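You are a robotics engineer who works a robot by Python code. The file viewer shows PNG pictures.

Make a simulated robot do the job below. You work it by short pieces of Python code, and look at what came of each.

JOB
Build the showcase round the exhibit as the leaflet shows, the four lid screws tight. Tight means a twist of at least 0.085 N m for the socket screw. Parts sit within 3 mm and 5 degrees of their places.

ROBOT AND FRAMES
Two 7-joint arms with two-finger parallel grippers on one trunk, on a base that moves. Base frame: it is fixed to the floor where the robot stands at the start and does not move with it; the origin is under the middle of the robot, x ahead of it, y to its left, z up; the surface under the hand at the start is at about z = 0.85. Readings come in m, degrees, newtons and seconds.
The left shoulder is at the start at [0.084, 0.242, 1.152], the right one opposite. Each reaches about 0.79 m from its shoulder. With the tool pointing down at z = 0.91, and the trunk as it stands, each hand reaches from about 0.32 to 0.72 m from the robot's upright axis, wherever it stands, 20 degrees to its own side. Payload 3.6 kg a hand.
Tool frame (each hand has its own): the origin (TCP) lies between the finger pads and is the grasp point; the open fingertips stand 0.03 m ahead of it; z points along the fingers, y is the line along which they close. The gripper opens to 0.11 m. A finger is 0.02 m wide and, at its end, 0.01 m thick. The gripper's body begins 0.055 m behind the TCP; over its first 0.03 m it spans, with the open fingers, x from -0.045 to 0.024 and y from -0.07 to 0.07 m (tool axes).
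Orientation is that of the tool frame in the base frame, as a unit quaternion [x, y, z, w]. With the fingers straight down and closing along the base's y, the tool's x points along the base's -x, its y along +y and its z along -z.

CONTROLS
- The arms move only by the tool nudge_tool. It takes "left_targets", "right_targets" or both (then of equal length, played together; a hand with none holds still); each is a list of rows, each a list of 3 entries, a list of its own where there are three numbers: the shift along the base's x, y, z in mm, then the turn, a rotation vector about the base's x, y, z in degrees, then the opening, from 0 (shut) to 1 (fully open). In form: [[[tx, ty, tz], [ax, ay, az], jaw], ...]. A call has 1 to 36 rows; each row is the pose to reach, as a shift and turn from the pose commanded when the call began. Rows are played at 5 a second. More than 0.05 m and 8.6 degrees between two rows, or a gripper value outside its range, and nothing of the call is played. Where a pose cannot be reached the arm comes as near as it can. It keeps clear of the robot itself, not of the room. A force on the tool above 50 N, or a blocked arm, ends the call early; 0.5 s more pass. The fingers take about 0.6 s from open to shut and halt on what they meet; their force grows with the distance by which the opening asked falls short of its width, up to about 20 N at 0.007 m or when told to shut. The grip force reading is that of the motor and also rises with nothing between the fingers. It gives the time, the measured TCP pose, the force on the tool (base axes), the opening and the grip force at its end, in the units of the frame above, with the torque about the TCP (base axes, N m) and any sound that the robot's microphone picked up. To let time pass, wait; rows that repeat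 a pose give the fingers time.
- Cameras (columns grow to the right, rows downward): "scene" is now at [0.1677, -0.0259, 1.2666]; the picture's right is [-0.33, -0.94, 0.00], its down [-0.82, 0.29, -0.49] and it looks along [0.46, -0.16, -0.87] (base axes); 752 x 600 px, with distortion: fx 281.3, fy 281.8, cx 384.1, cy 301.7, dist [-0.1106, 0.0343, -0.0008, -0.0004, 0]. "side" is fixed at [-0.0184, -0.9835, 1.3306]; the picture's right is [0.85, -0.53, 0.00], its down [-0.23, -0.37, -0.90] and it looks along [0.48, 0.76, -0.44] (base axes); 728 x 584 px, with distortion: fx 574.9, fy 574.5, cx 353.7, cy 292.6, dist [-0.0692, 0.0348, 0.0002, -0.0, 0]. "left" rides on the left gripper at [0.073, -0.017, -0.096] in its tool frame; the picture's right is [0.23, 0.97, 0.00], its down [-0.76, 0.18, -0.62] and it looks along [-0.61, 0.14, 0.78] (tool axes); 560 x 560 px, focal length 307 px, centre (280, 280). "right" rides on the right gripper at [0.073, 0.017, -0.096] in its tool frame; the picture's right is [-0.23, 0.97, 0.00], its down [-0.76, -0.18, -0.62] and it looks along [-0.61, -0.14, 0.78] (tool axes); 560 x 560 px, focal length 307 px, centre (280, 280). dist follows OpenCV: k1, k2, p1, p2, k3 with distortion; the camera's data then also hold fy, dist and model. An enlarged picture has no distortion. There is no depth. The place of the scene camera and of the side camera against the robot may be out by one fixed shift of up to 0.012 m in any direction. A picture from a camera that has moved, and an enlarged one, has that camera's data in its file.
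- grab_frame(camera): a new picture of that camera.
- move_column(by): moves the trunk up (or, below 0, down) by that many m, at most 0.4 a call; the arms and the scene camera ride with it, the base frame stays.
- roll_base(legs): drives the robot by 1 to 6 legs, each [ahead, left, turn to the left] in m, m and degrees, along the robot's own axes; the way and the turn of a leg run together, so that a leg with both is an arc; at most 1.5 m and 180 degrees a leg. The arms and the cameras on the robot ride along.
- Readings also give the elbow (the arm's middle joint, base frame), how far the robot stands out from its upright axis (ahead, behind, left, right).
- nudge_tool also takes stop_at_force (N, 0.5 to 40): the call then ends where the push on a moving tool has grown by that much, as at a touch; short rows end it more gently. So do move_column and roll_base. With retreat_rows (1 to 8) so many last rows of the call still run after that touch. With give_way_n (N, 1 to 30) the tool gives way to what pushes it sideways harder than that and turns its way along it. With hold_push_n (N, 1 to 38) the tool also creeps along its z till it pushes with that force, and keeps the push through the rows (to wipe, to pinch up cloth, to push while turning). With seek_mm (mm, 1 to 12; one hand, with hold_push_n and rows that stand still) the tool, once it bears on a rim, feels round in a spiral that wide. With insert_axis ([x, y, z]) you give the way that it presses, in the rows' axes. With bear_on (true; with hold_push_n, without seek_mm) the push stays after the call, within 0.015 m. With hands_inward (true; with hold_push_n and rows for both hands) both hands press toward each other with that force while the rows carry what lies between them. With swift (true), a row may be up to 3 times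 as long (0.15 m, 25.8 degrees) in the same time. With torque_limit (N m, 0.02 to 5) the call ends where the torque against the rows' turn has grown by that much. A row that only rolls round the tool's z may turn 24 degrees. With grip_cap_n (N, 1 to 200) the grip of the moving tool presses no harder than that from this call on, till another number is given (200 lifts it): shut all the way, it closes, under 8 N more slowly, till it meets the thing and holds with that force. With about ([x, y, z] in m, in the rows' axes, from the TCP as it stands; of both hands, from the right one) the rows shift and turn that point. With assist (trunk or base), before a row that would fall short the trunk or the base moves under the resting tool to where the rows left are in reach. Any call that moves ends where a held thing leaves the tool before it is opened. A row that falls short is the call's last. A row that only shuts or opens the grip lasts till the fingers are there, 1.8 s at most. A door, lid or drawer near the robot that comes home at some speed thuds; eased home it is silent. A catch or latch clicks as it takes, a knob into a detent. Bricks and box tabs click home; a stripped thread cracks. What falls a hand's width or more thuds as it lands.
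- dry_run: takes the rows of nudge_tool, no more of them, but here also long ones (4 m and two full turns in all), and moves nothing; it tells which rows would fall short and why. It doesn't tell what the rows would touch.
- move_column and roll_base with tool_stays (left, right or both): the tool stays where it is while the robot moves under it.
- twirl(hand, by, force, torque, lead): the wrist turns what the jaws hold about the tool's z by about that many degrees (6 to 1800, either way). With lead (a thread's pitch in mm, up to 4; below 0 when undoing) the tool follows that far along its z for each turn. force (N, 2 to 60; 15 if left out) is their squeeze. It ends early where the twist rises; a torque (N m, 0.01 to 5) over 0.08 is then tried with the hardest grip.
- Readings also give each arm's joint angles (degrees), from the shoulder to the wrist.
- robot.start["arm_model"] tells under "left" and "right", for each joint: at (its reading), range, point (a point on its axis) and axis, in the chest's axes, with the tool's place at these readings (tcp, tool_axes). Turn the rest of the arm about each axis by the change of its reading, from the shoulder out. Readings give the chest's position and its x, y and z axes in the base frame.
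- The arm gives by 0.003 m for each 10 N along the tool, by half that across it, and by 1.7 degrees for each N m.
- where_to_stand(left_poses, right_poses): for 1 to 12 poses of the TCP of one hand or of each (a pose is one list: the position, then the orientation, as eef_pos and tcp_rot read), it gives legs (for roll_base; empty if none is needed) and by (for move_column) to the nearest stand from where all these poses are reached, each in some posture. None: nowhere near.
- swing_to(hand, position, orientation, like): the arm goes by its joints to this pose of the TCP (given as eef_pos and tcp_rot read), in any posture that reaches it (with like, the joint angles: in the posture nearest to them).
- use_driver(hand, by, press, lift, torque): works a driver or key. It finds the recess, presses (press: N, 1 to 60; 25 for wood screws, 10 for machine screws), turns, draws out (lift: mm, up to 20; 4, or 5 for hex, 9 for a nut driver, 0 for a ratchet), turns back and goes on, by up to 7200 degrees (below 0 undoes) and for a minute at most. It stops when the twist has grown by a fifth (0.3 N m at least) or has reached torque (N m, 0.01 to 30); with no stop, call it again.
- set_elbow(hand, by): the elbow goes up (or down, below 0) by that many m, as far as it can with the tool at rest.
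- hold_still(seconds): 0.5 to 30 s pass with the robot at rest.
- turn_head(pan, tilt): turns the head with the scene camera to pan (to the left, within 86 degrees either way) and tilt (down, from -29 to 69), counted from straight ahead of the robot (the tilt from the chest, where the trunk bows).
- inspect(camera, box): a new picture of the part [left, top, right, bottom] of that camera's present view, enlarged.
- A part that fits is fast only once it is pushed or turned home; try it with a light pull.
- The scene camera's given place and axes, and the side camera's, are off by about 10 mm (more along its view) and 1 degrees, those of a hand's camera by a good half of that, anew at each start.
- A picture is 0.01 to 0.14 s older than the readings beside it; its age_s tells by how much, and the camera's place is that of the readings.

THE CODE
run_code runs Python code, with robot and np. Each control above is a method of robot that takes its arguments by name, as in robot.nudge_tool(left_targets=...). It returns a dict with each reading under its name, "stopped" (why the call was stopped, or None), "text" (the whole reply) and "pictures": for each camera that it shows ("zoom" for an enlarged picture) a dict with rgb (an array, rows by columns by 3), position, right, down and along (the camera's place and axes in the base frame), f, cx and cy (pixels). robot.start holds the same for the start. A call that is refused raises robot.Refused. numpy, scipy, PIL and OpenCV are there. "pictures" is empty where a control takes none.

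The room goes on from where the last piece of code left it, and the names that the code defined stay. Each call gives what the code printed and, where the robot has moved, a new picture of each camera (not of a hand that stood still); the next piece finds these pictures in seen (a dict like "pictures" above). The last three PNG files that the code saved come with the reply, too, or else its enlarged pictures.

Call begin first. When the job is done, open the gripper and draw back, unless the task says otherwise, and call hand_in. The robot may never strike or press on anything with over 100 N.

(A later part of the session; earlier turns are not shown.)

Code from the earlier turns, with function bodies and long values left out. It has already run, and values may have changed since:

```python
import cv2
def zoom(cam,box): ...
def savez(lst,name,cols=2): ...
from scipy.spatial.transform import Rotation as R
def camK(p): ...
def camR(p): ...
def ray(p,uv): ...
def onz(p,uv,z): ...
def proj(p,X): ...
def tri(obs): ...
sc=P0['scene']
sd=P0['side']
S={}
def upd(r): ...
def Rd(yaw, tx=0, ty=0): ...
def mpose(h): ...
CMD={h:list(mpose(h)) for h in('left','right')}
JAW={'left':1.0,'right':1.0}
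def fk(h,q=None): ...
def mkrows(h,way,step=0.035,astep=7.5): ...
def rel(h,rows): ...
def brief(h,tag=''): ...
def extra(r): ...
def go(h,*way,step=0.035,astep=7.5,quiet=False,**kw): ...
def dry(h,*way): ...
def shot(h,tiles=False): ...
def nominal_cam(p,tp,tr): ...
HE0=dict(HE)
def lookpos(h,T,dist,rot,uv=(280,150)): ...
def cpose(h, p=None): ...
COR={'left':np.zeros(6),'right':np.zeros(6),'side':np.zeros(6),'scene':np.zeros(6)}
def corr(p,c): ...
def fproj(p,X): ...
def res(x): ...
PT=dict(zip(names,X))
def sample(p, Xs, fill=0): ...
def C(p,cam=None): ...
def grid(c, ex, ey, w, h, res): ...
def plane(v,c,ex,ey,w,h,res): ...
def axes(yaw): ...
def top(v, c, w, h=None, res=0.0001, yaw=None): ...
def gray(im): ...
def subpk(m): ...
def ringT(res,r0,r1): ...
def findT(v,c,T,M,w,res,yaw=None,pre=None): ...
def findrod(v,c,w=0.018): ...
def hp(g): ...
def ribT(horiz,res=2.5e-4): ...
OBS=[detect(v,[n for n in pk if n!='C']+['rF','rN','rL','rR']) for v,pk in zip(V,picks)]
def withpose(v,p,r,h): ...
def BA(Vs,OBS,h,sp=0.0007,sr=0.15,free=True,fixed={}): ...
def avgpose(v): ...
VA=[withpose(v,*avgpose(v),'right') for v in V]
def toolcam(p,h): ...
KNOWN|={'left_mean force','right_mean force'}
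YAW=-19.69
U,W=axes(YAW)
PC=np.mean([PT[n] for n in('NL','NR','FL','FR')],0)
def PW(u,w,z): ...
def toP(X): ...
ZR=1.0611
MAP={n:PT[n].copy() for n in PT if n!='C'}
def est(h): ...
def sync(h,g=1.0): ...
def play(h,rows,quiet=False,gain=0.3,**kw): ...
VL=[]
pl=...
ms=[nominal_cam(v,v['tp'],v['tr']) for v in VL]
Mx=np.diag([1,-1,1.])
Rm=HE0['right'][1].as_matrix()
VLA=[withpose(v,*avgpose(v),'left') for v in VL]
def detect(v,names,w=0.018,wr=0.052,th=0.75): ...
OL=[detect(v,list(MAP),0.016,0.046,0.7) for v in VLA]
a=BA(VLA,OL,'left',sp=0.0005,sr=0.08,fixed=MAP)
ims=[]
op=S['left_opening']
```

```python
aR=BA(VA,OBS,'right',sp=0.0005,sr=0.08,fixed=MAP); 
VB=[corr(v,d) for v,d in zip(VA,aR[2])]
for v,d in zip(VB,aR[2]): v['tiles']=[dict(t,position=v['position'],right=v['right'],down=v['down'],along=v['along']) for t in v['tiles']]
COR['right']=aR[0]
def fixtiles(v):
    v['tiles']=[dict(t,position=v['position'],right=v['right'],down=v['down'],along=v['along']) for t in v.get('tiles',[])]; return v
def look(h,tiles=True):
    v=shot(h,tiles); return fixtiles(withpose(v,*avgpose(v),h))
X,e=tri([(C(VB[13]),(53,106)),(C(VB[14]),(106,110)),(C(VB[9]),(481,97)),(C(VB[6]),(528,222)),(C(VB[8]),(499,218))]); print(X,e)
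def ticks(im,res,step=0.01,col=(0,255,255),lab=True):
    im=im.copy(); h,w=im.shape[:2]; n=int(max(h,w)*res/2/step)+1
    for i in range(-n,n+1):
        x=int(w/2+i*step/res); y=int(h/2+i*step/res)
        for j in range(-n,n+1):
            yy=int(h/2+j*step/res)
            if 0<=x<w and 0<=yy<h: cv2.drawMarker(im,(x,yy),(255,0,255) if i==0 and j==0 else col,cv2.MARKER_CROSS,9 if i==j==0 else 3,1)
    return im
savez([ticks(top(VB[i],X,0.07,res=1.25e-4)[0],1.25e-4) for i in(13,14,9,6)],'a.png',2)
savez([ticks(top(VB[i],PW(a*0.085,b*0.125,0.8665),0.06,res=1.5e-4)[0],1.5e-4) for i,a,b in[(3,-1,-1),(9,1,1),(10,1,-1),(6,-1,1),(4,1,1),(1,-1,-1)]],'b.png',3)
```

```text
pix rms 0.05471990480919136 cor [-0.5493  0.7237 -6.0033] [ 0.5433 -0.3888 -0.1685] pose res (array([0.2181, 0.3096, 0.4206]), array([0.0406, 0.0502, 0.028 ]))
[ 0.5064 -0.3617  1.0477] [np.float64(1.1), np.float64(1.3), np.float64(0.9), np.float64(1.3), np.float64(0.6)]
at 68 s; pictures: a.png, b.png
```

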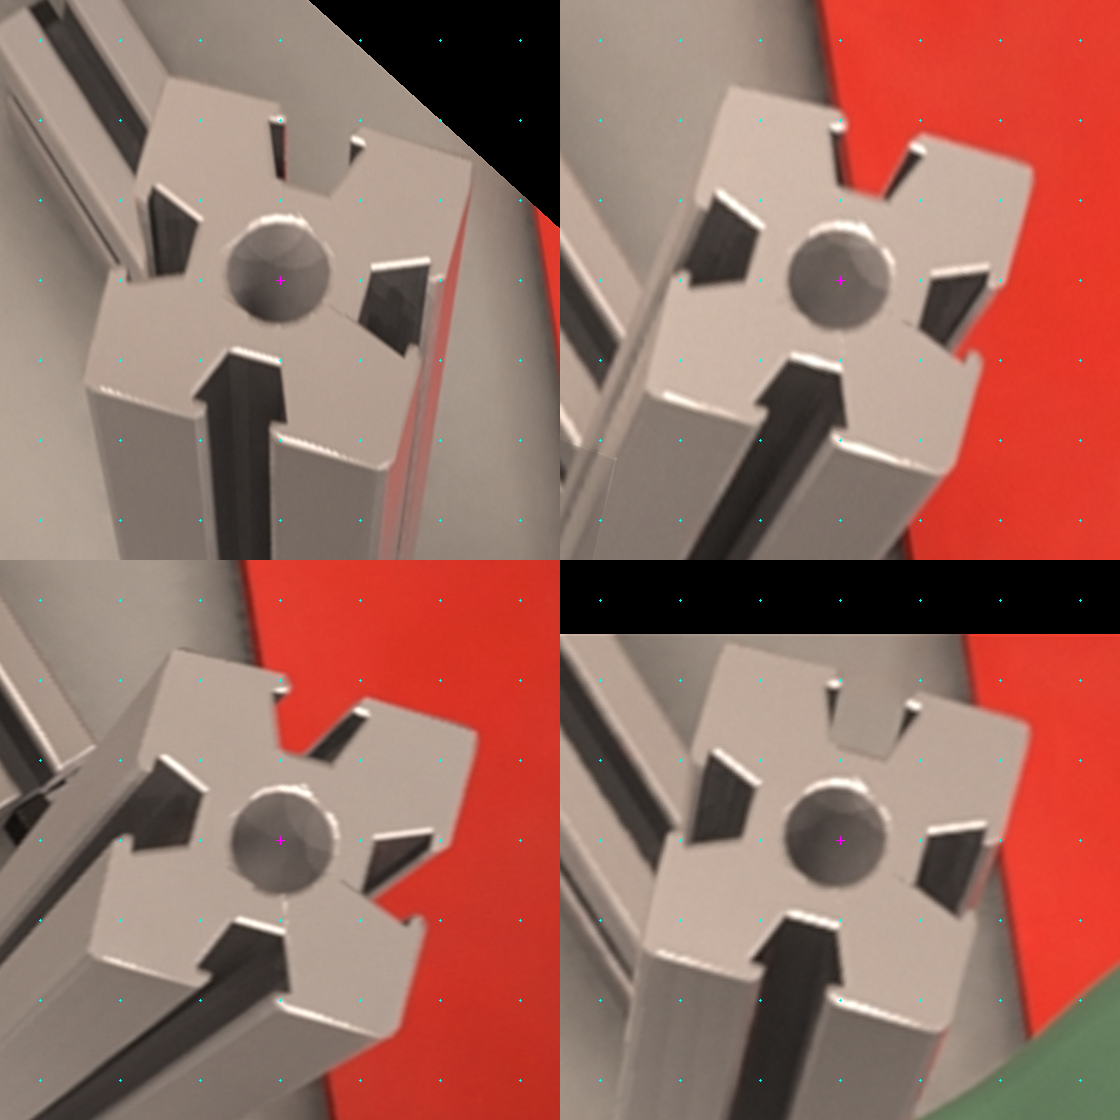

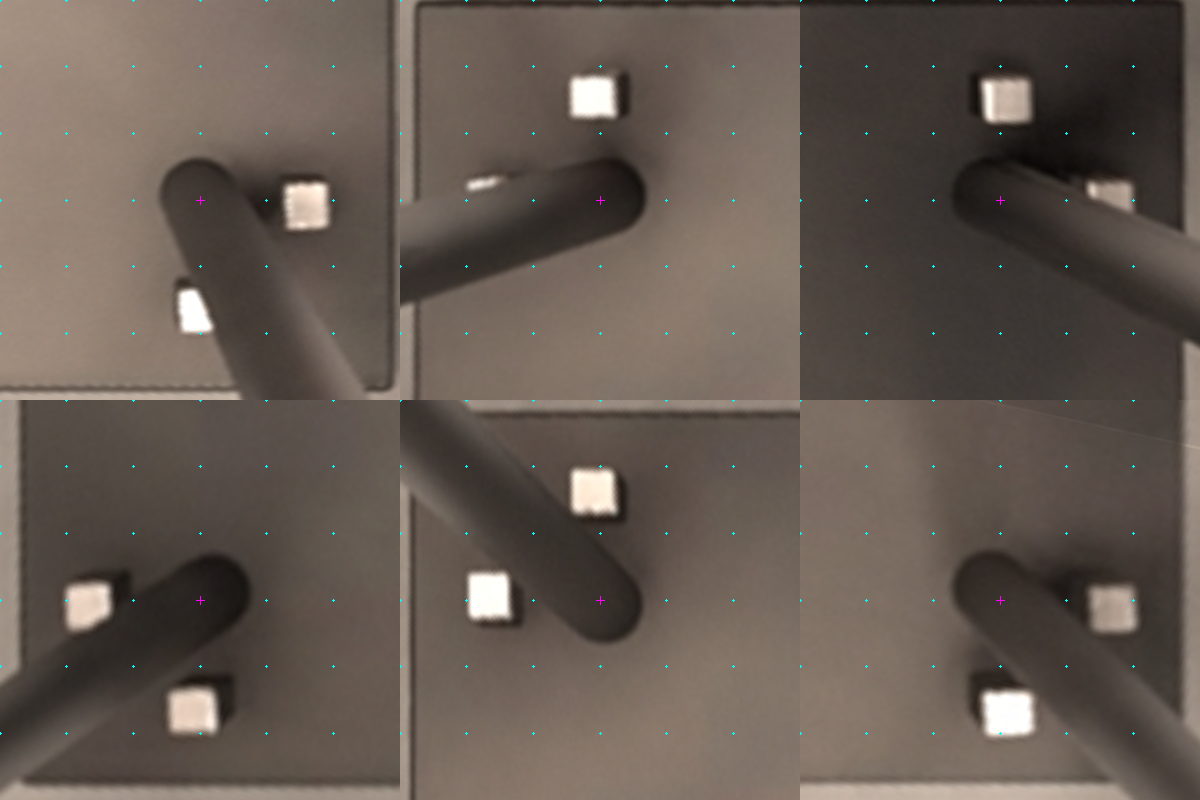

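```python
SL=[]
for p,rot in [([0.36,0.12,1.15],Rd(-60,0,10)),([0.36,0.2,1.12],Rd(-130,0,0)),([0.45,0.25,1.15],Rd(-10,0,10)),([0.5,0.15,1.18],Rd(40,0,10))]:
    r=go('left',(p,rot)); SL.append(look('left'))
savez([v['rgb'] for v in SL],'a.png',2)
savez([ticks(top(v,[0.35,0.1,0.889],0.4,0.5,res=5e-4,yaw=0)[0],5e-4,0.05) for v in SL[:2]],'b.png',2)
```

```text
left t=69.7 p=[0.3592 0.1209 1.1495] err=[-0.8  0.9 -0.5] rerr=[-0.2  0.3  0.3] F=[0.1, 0.2, 0.2] T=[0.0, 0.01, 0.01] op=0.11 g=0.0 q=[93, 31, -86, 116, 142, -129, 72] elb=[0.32 0.38 1.32]
left t=72.2 p=[0.3599 0.1998 1.1197] err=[-0.1 -0.2 -0.3] rerr=[ 0.2 -0.1 -0. ] F=[-0.6, -0.1, 0.0] T=[-0.01, 0.01, -0.02] op=0.11 g=0.1 q=[66, 48, -60, 127, 134, -139, -4] elb=[0.25 0.46 1.22]
left t=75.9 p=[0.4496 0.2505 1.1505] err=[-0.4  0.5  0.5] rerr=[ 0.  -0.1  0.1] F=[0.3, -0.1, 0.3] T=[0.01, -0.01, -0.02] op=0.11 g=0.1 q=[96, 46, -89, 97, 142, -125, 85] elb=[0.28 0.45 1.32]
left t=77.7 p=[0.5007 0.1505 1.1813] err=[0.7 0.5 1.3] rerr=[-0.1 -0.1  0.3] F=[-0.2, 0.2, 1.2] T=[-0.04, -0.02, 0.01] op=0.11 g=0.0 q=[105, 30, -97, 82, 145, -109, 126] elb=[0.32 0.38 1.36]
at 78 s; pictures: scene, left, side, a.png, b.png
```

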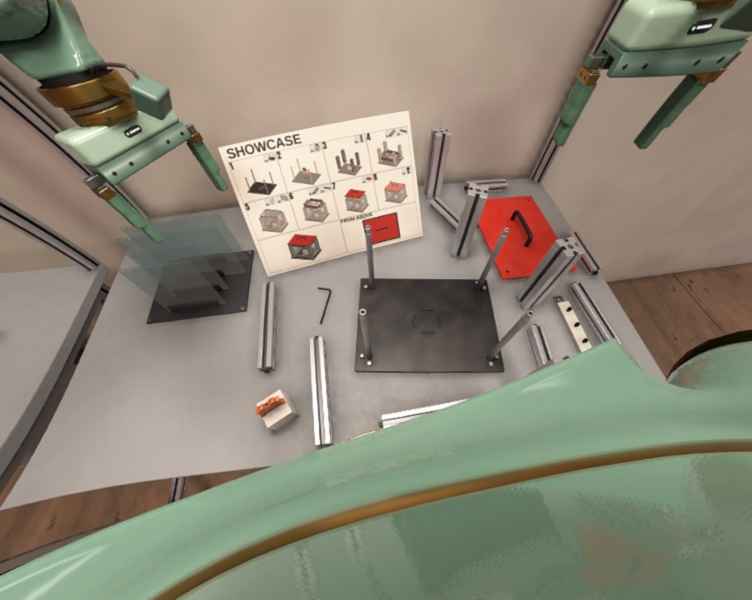

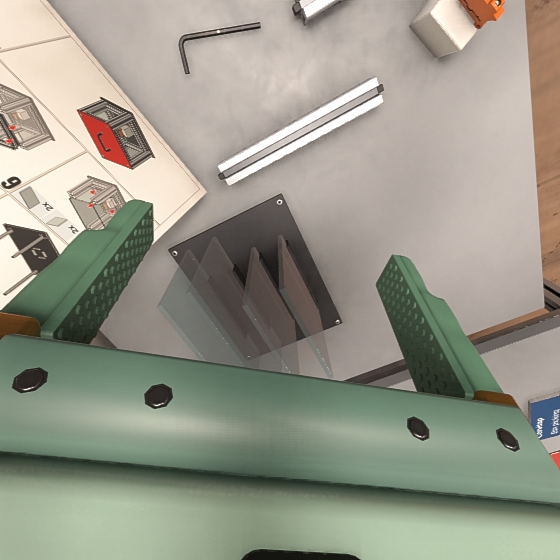

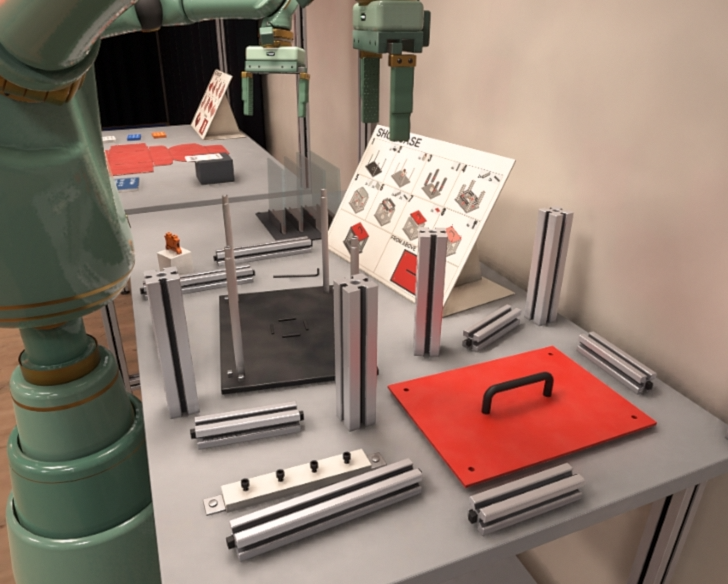

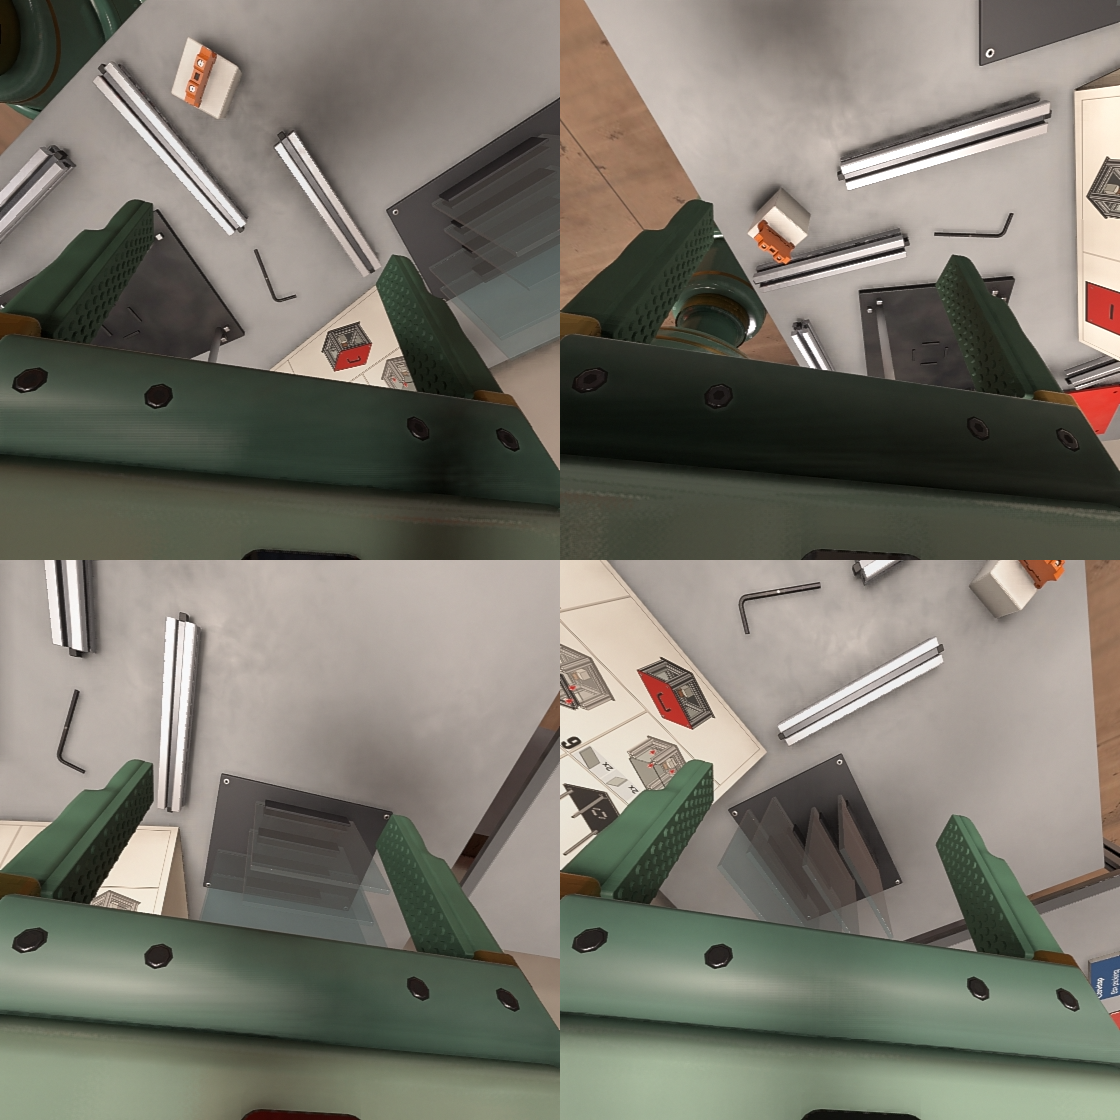

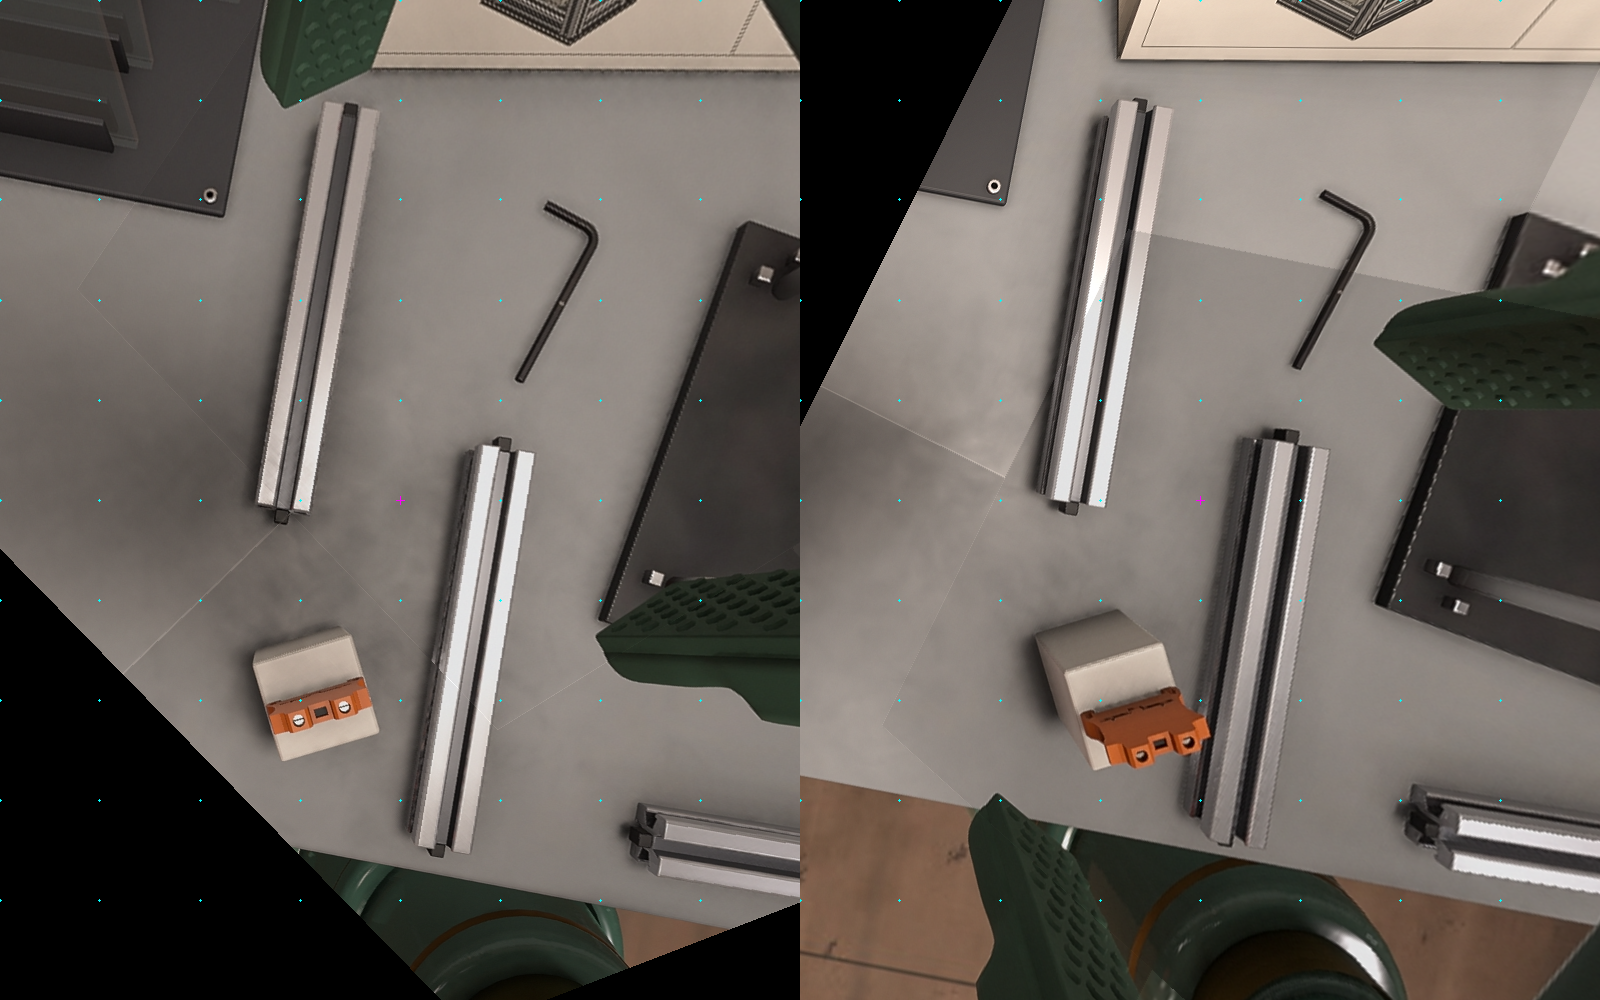

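```python
def bp(v,c,z,px,res,w,h,yaw=0,col=0):
    # pixel of a top() patch -> a pixel in the picture v
    U_,W_=axes(yaw); X=np.array([c[0],c[1],z])-W_*((px[0]-col)*res-w/2)-U_*(px[1]*res-h/2); return fproj(C(v),X)[0]
for a,b in [((254,662),(1064,672)),((283,760),(1094,769)),((350,637),(1162,644)),((326,102),(1114,99)),((257,501),(1052,499)),((534,452),(1329,449))]:
    print(tri([(C(SL[0]),bp(SL[0],[.35,.1],.889,a,5e-4,.4,.5)),(C(SL[1]),bp(SL[1],[.35,.1],.889,b,5e-4,.4,.5,col=800))]))
ims=[ticks(top(v,[0.452,0.141,0.879],0.06,0.24,res=1.5e-4,yaw=-9)[0],1.5e-4,0.005) for v in SL]
savez(ims,'a.png',4)
savez([ticks(top(v,[0.248,0.1415,0.899],0.09,res=1.5e-4,yaw=15)[0],1.5e-4,0.005) for v in SL[:2]],'b.png',2)
```

```text
(array([0.2708, 0.1728, 0.9052]), [np.float64(0.3), np.float64(0.3)])
(array([0.2242, 0.1587, 0.9049]), [np.float64(0.1), np.float64(0.1)])
(array([0.2833, 0.1264, 0.9046]), [np.float64(0.4), np.float64(0.4)])
(array([0.5593, 0.136 , 0.8717]), [np.float64(0.6), np.float64(0.6)])
(array([0.3498, 0.1718, 0.8823]), [np.float64(0.3), np.float64(0.3)])
(array([0.3751, 0.0305, 0.8821]), [np.float64(0.0), np.float64(0.0)])
at 78 s; pictures: a.png, b.png
```

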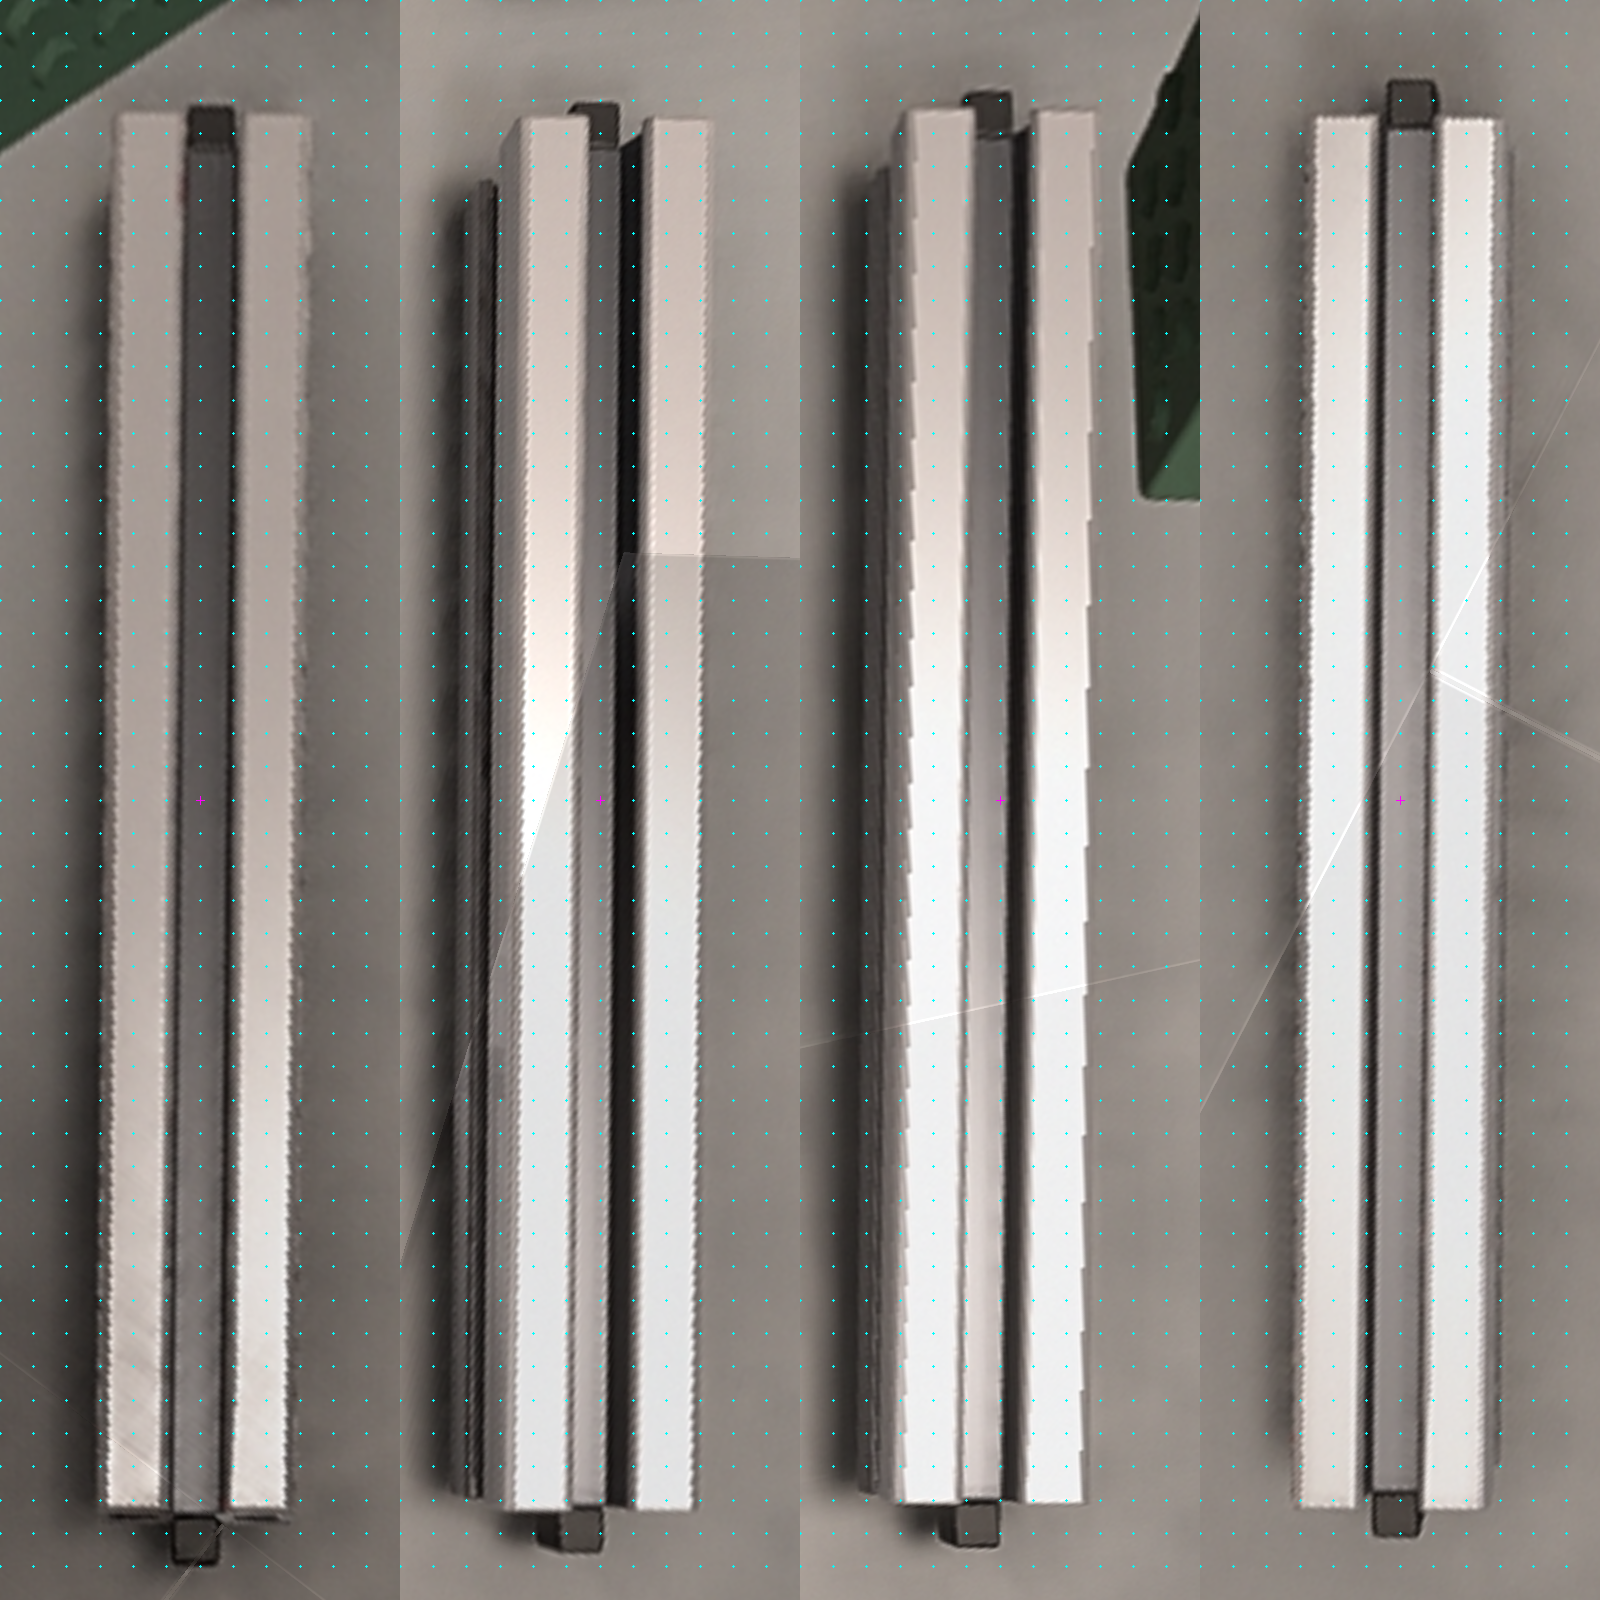

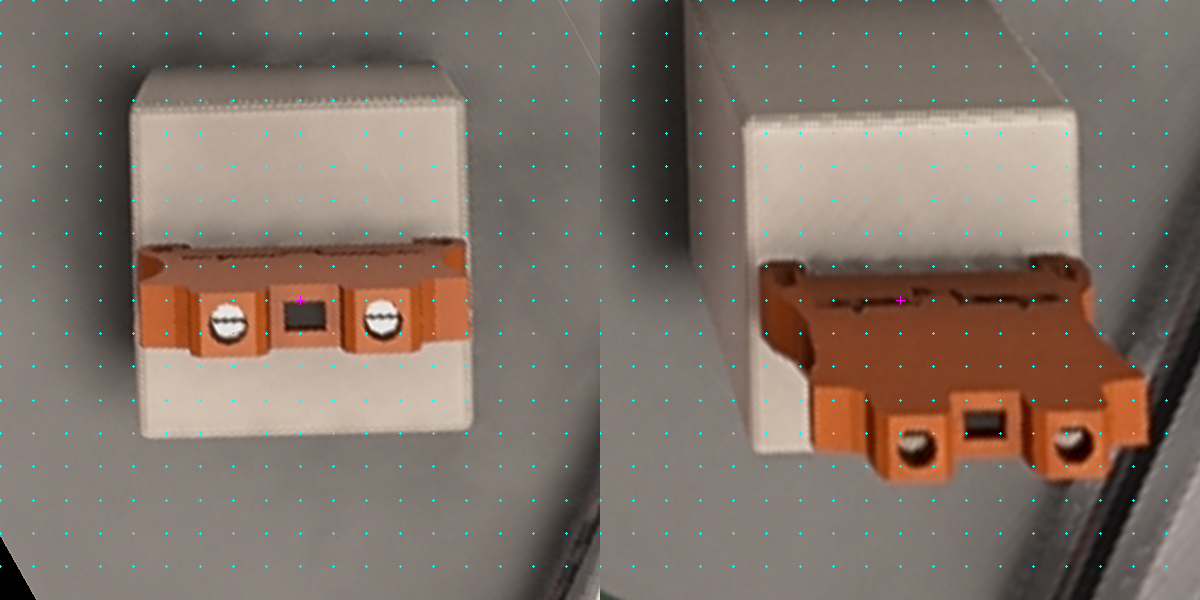

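```python
print(tri([(sc,(151,57)),(sd,(376,125))]),tri([(sc,(282,103)),(sd,(404,167))]))
r=go('left',([0.53,0.0,1.17],Rd(0,0,-10)))
v=look('left'); 
X2=tri([(sc,(282,103)),(sd,(404,167))])[0]
print(fproj(C(v),X2))
```

```text
(array([0.7395, 0.1317, 1.1104]), [np.float64(3.8), np.float64(3.8)]) (array([ 0.6998, -0.0305,  1.0449]), [np.float64(2.2), np.float64(2.2)])
left t=80.0 p=[ 0.5308 -0.0018  1.1702] err=[ 0.8 -1.8  0.2] rerr=[ 0.1  0.  -0.1] F=[0.4, 0.2, 0.2] T=[-0.01, 0.01, 0.01] op=0.11 g=0.0 q=[98, 7, -89, 73, 119, -108, 100] elb=[0.35 0.25 1.34]
[[218.1624 293.6806]]
at 80 s; pictures: scene, left, side, 237_zoom.png, 238_zoom.png, 239_zoom.png
```

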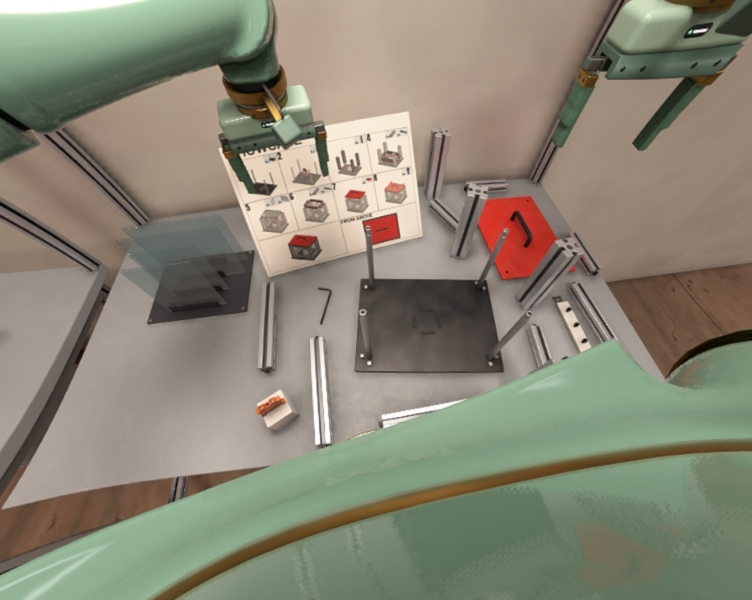

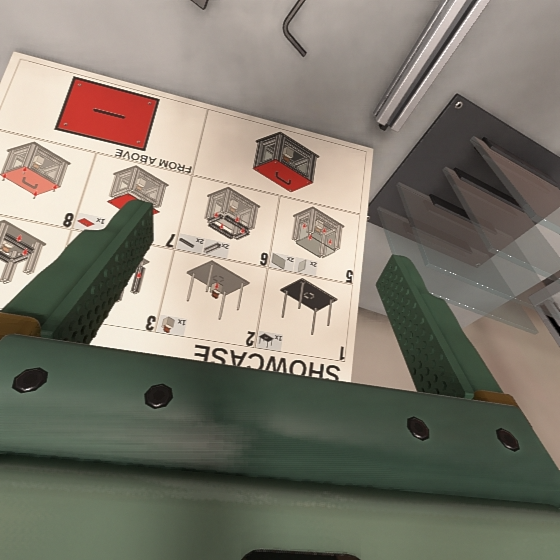

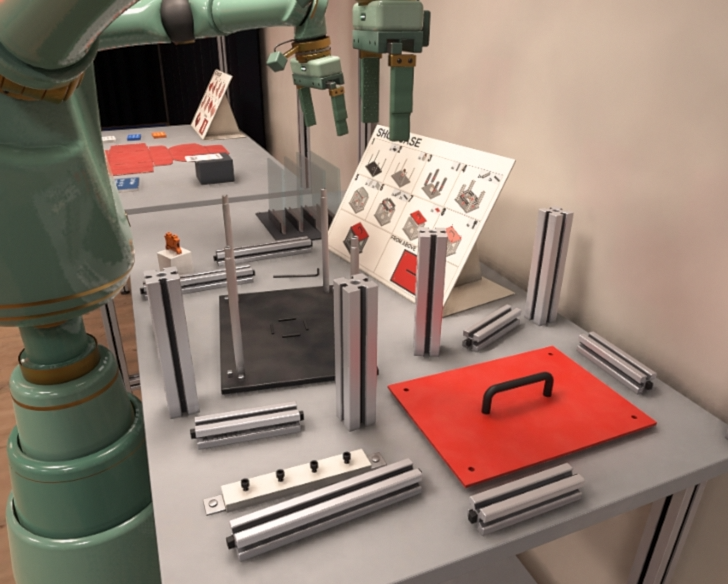

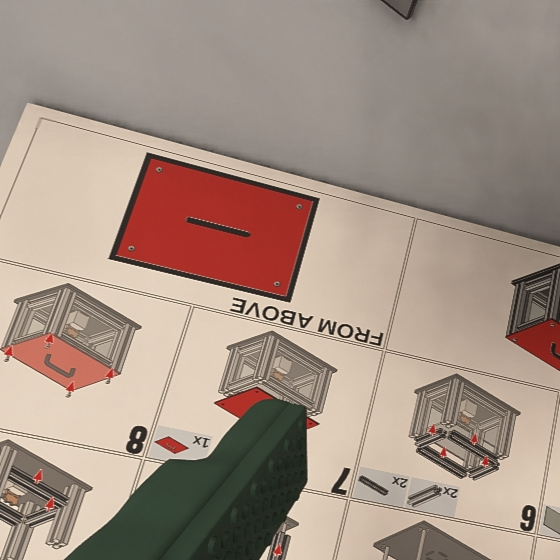

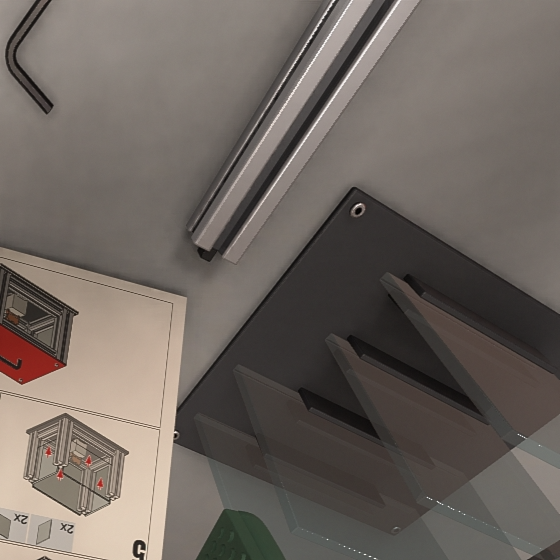

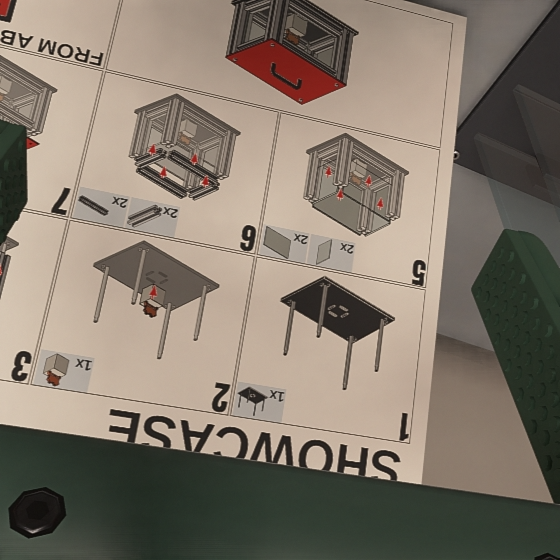

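```python
a=[zoom('left',b)['rgb'][::-1,::-1] for b in ([195,265,240,310],[150,305,195,350],[245,125,325,205],[190,178,265,253])]
savez(a,'a.png')
dry('left',([0.36,0.14,1.12],Rd(-74)),([0.254,0.1425,1.0],Rd(-74)),([0.254,0.1425,0.905],Rd(-74)),([0.3,0.12,1.0],Rd(-74)),([0.33,0.08,1.17],Rd(-74)),([0.343,-0.199,1.17],Rd(-109.7)),([0.343,-0.199,0.915],Rd(-109.7)))
for h in('left',):
    print(robot.where_to_stand(left_poses=[[0.254,0.1425,0.905]+list(Rd(-74).as_quat()),[0.343,-0.199,0.915]+list(Rd(-109.7).as_quat())])['text'])
for p,y in [([0.735,-0.39,1.03],-90),([0.70,-0.57,0.875],-90),([0.62,-0.40,0.875],0),([0.51,-0.56,0.92],0),([0.115,-0.32,1.03],-90),([0.2,-0.12,0.875],-100)]:
    print(p,robot.where_to_stand(right_poses=[p+list(Rd(y).as_quat())])['text'])
```

```text
left hand would fall short: row 16, 17 (row 16: joint 2 at its end (1 is at the shoulder); short by 0.085 m and 0.0 degrees; the last pose is in reach with the trunk moved by -0.1 m; with assist the robot looks for a place from which the rows are in reach)
legs: [[0.0, -0.15, 0.0]]
by: 0.0
[0.735, -0.39, 1.03] legs: [[0.0, -0.15, 0.0], [0.0, 0.0, 60.0]]
by: 0.0
[0.7, -0.57, 0.875] legs: [[0.3, -0.975, 0.0], [0.0, 0.0, 60.0]]
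by: -0.2
[0.62, -0.4, 0.875] legs: []
by: -0.4
[0.51, -0.56, 0.92] legs: [[0.0, -0.075, 0.0], [0.0, 0.0, 15.0]]
by: -0.1
[0.115, -0.32, 1.03] legs: []
by: 0.2
[0.2, -0.12, 0.875] legs: []
by: 0.0
at 80 s; pictures: scene, side, a.png
```

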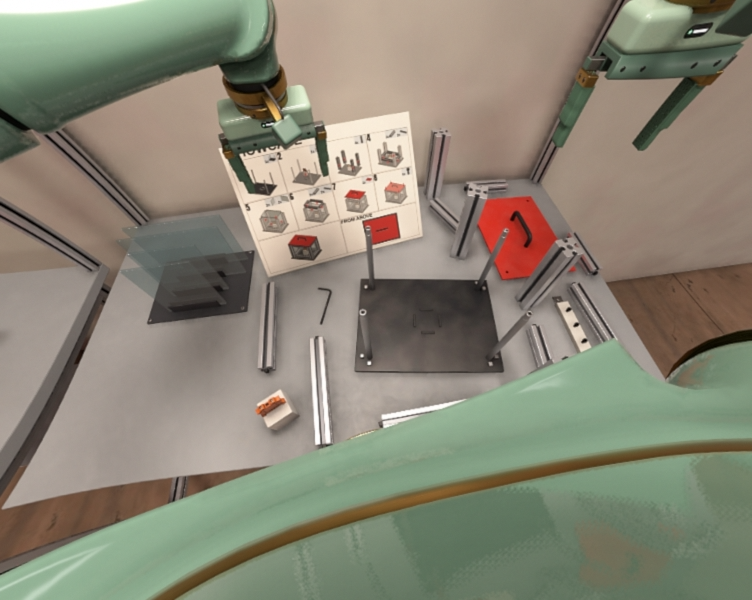

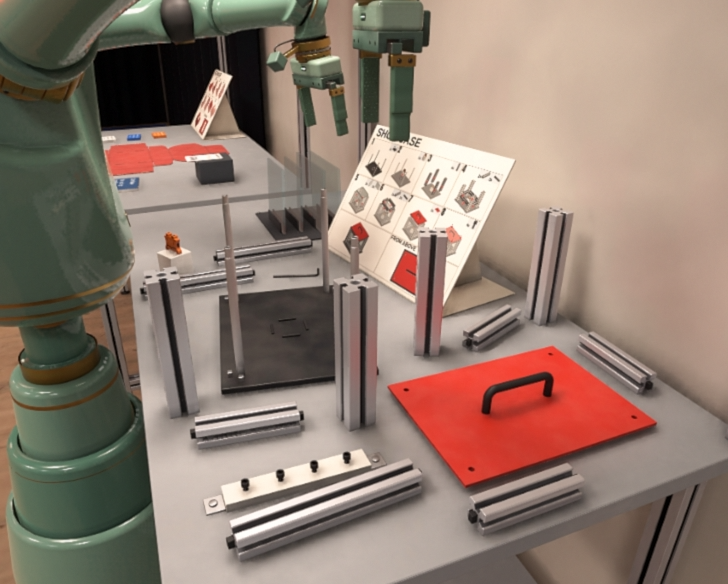

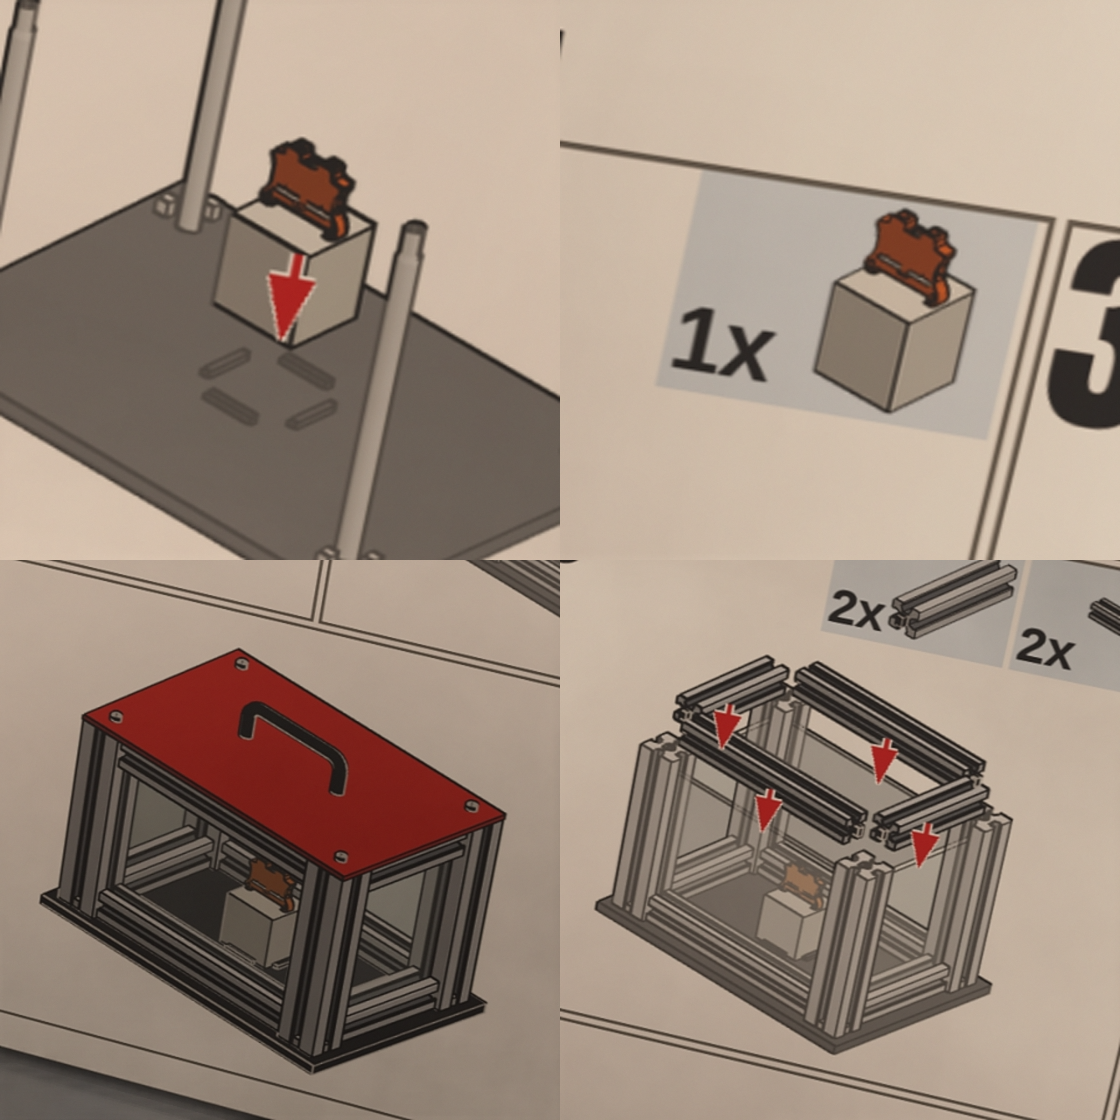

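```python
go('left',([0.40,0.12,1.17],Rd(-40)),([0.262,0.19,1.03],Rd(-74),0.75))
v=look('left'); E1=v
ims=[ticks(top(v,[0.2537,0.1425,0.905],0.08,res=1.5e-4,yaw=16)[0],1.5e-4,0.005)]
uv=fproj(C(v),[0.2537,0.1425,0.92])[0]
ims.append(zoom('left',[int(uv[0])-70,int(uv[1])-70,int(uv[0])+70,int(uv[1])+70])['rgb'])
ims.append(zoom('scene',[245,380,310,440])['rgb'])
ims.append(zoom('side',[145,220,205,280])['rgb'])
savez(ims,'a.png')
```

```text
left t=83.0 p=[0.262  0.1899 1.0302] err=[ 0.  -0.1  0.2] rerr=[-0.1 -0.1 -0.3] F=[0.5, 0.7, 0.4] T=[-0.01, 0.02, 0.0] op=0.0831 g=0.0 q=[68, 54, -87, 143, 103, -111, 50] elb=[0.22 0.48 1.23]
at 83 s; pictures: scene, left, side, a.png
```

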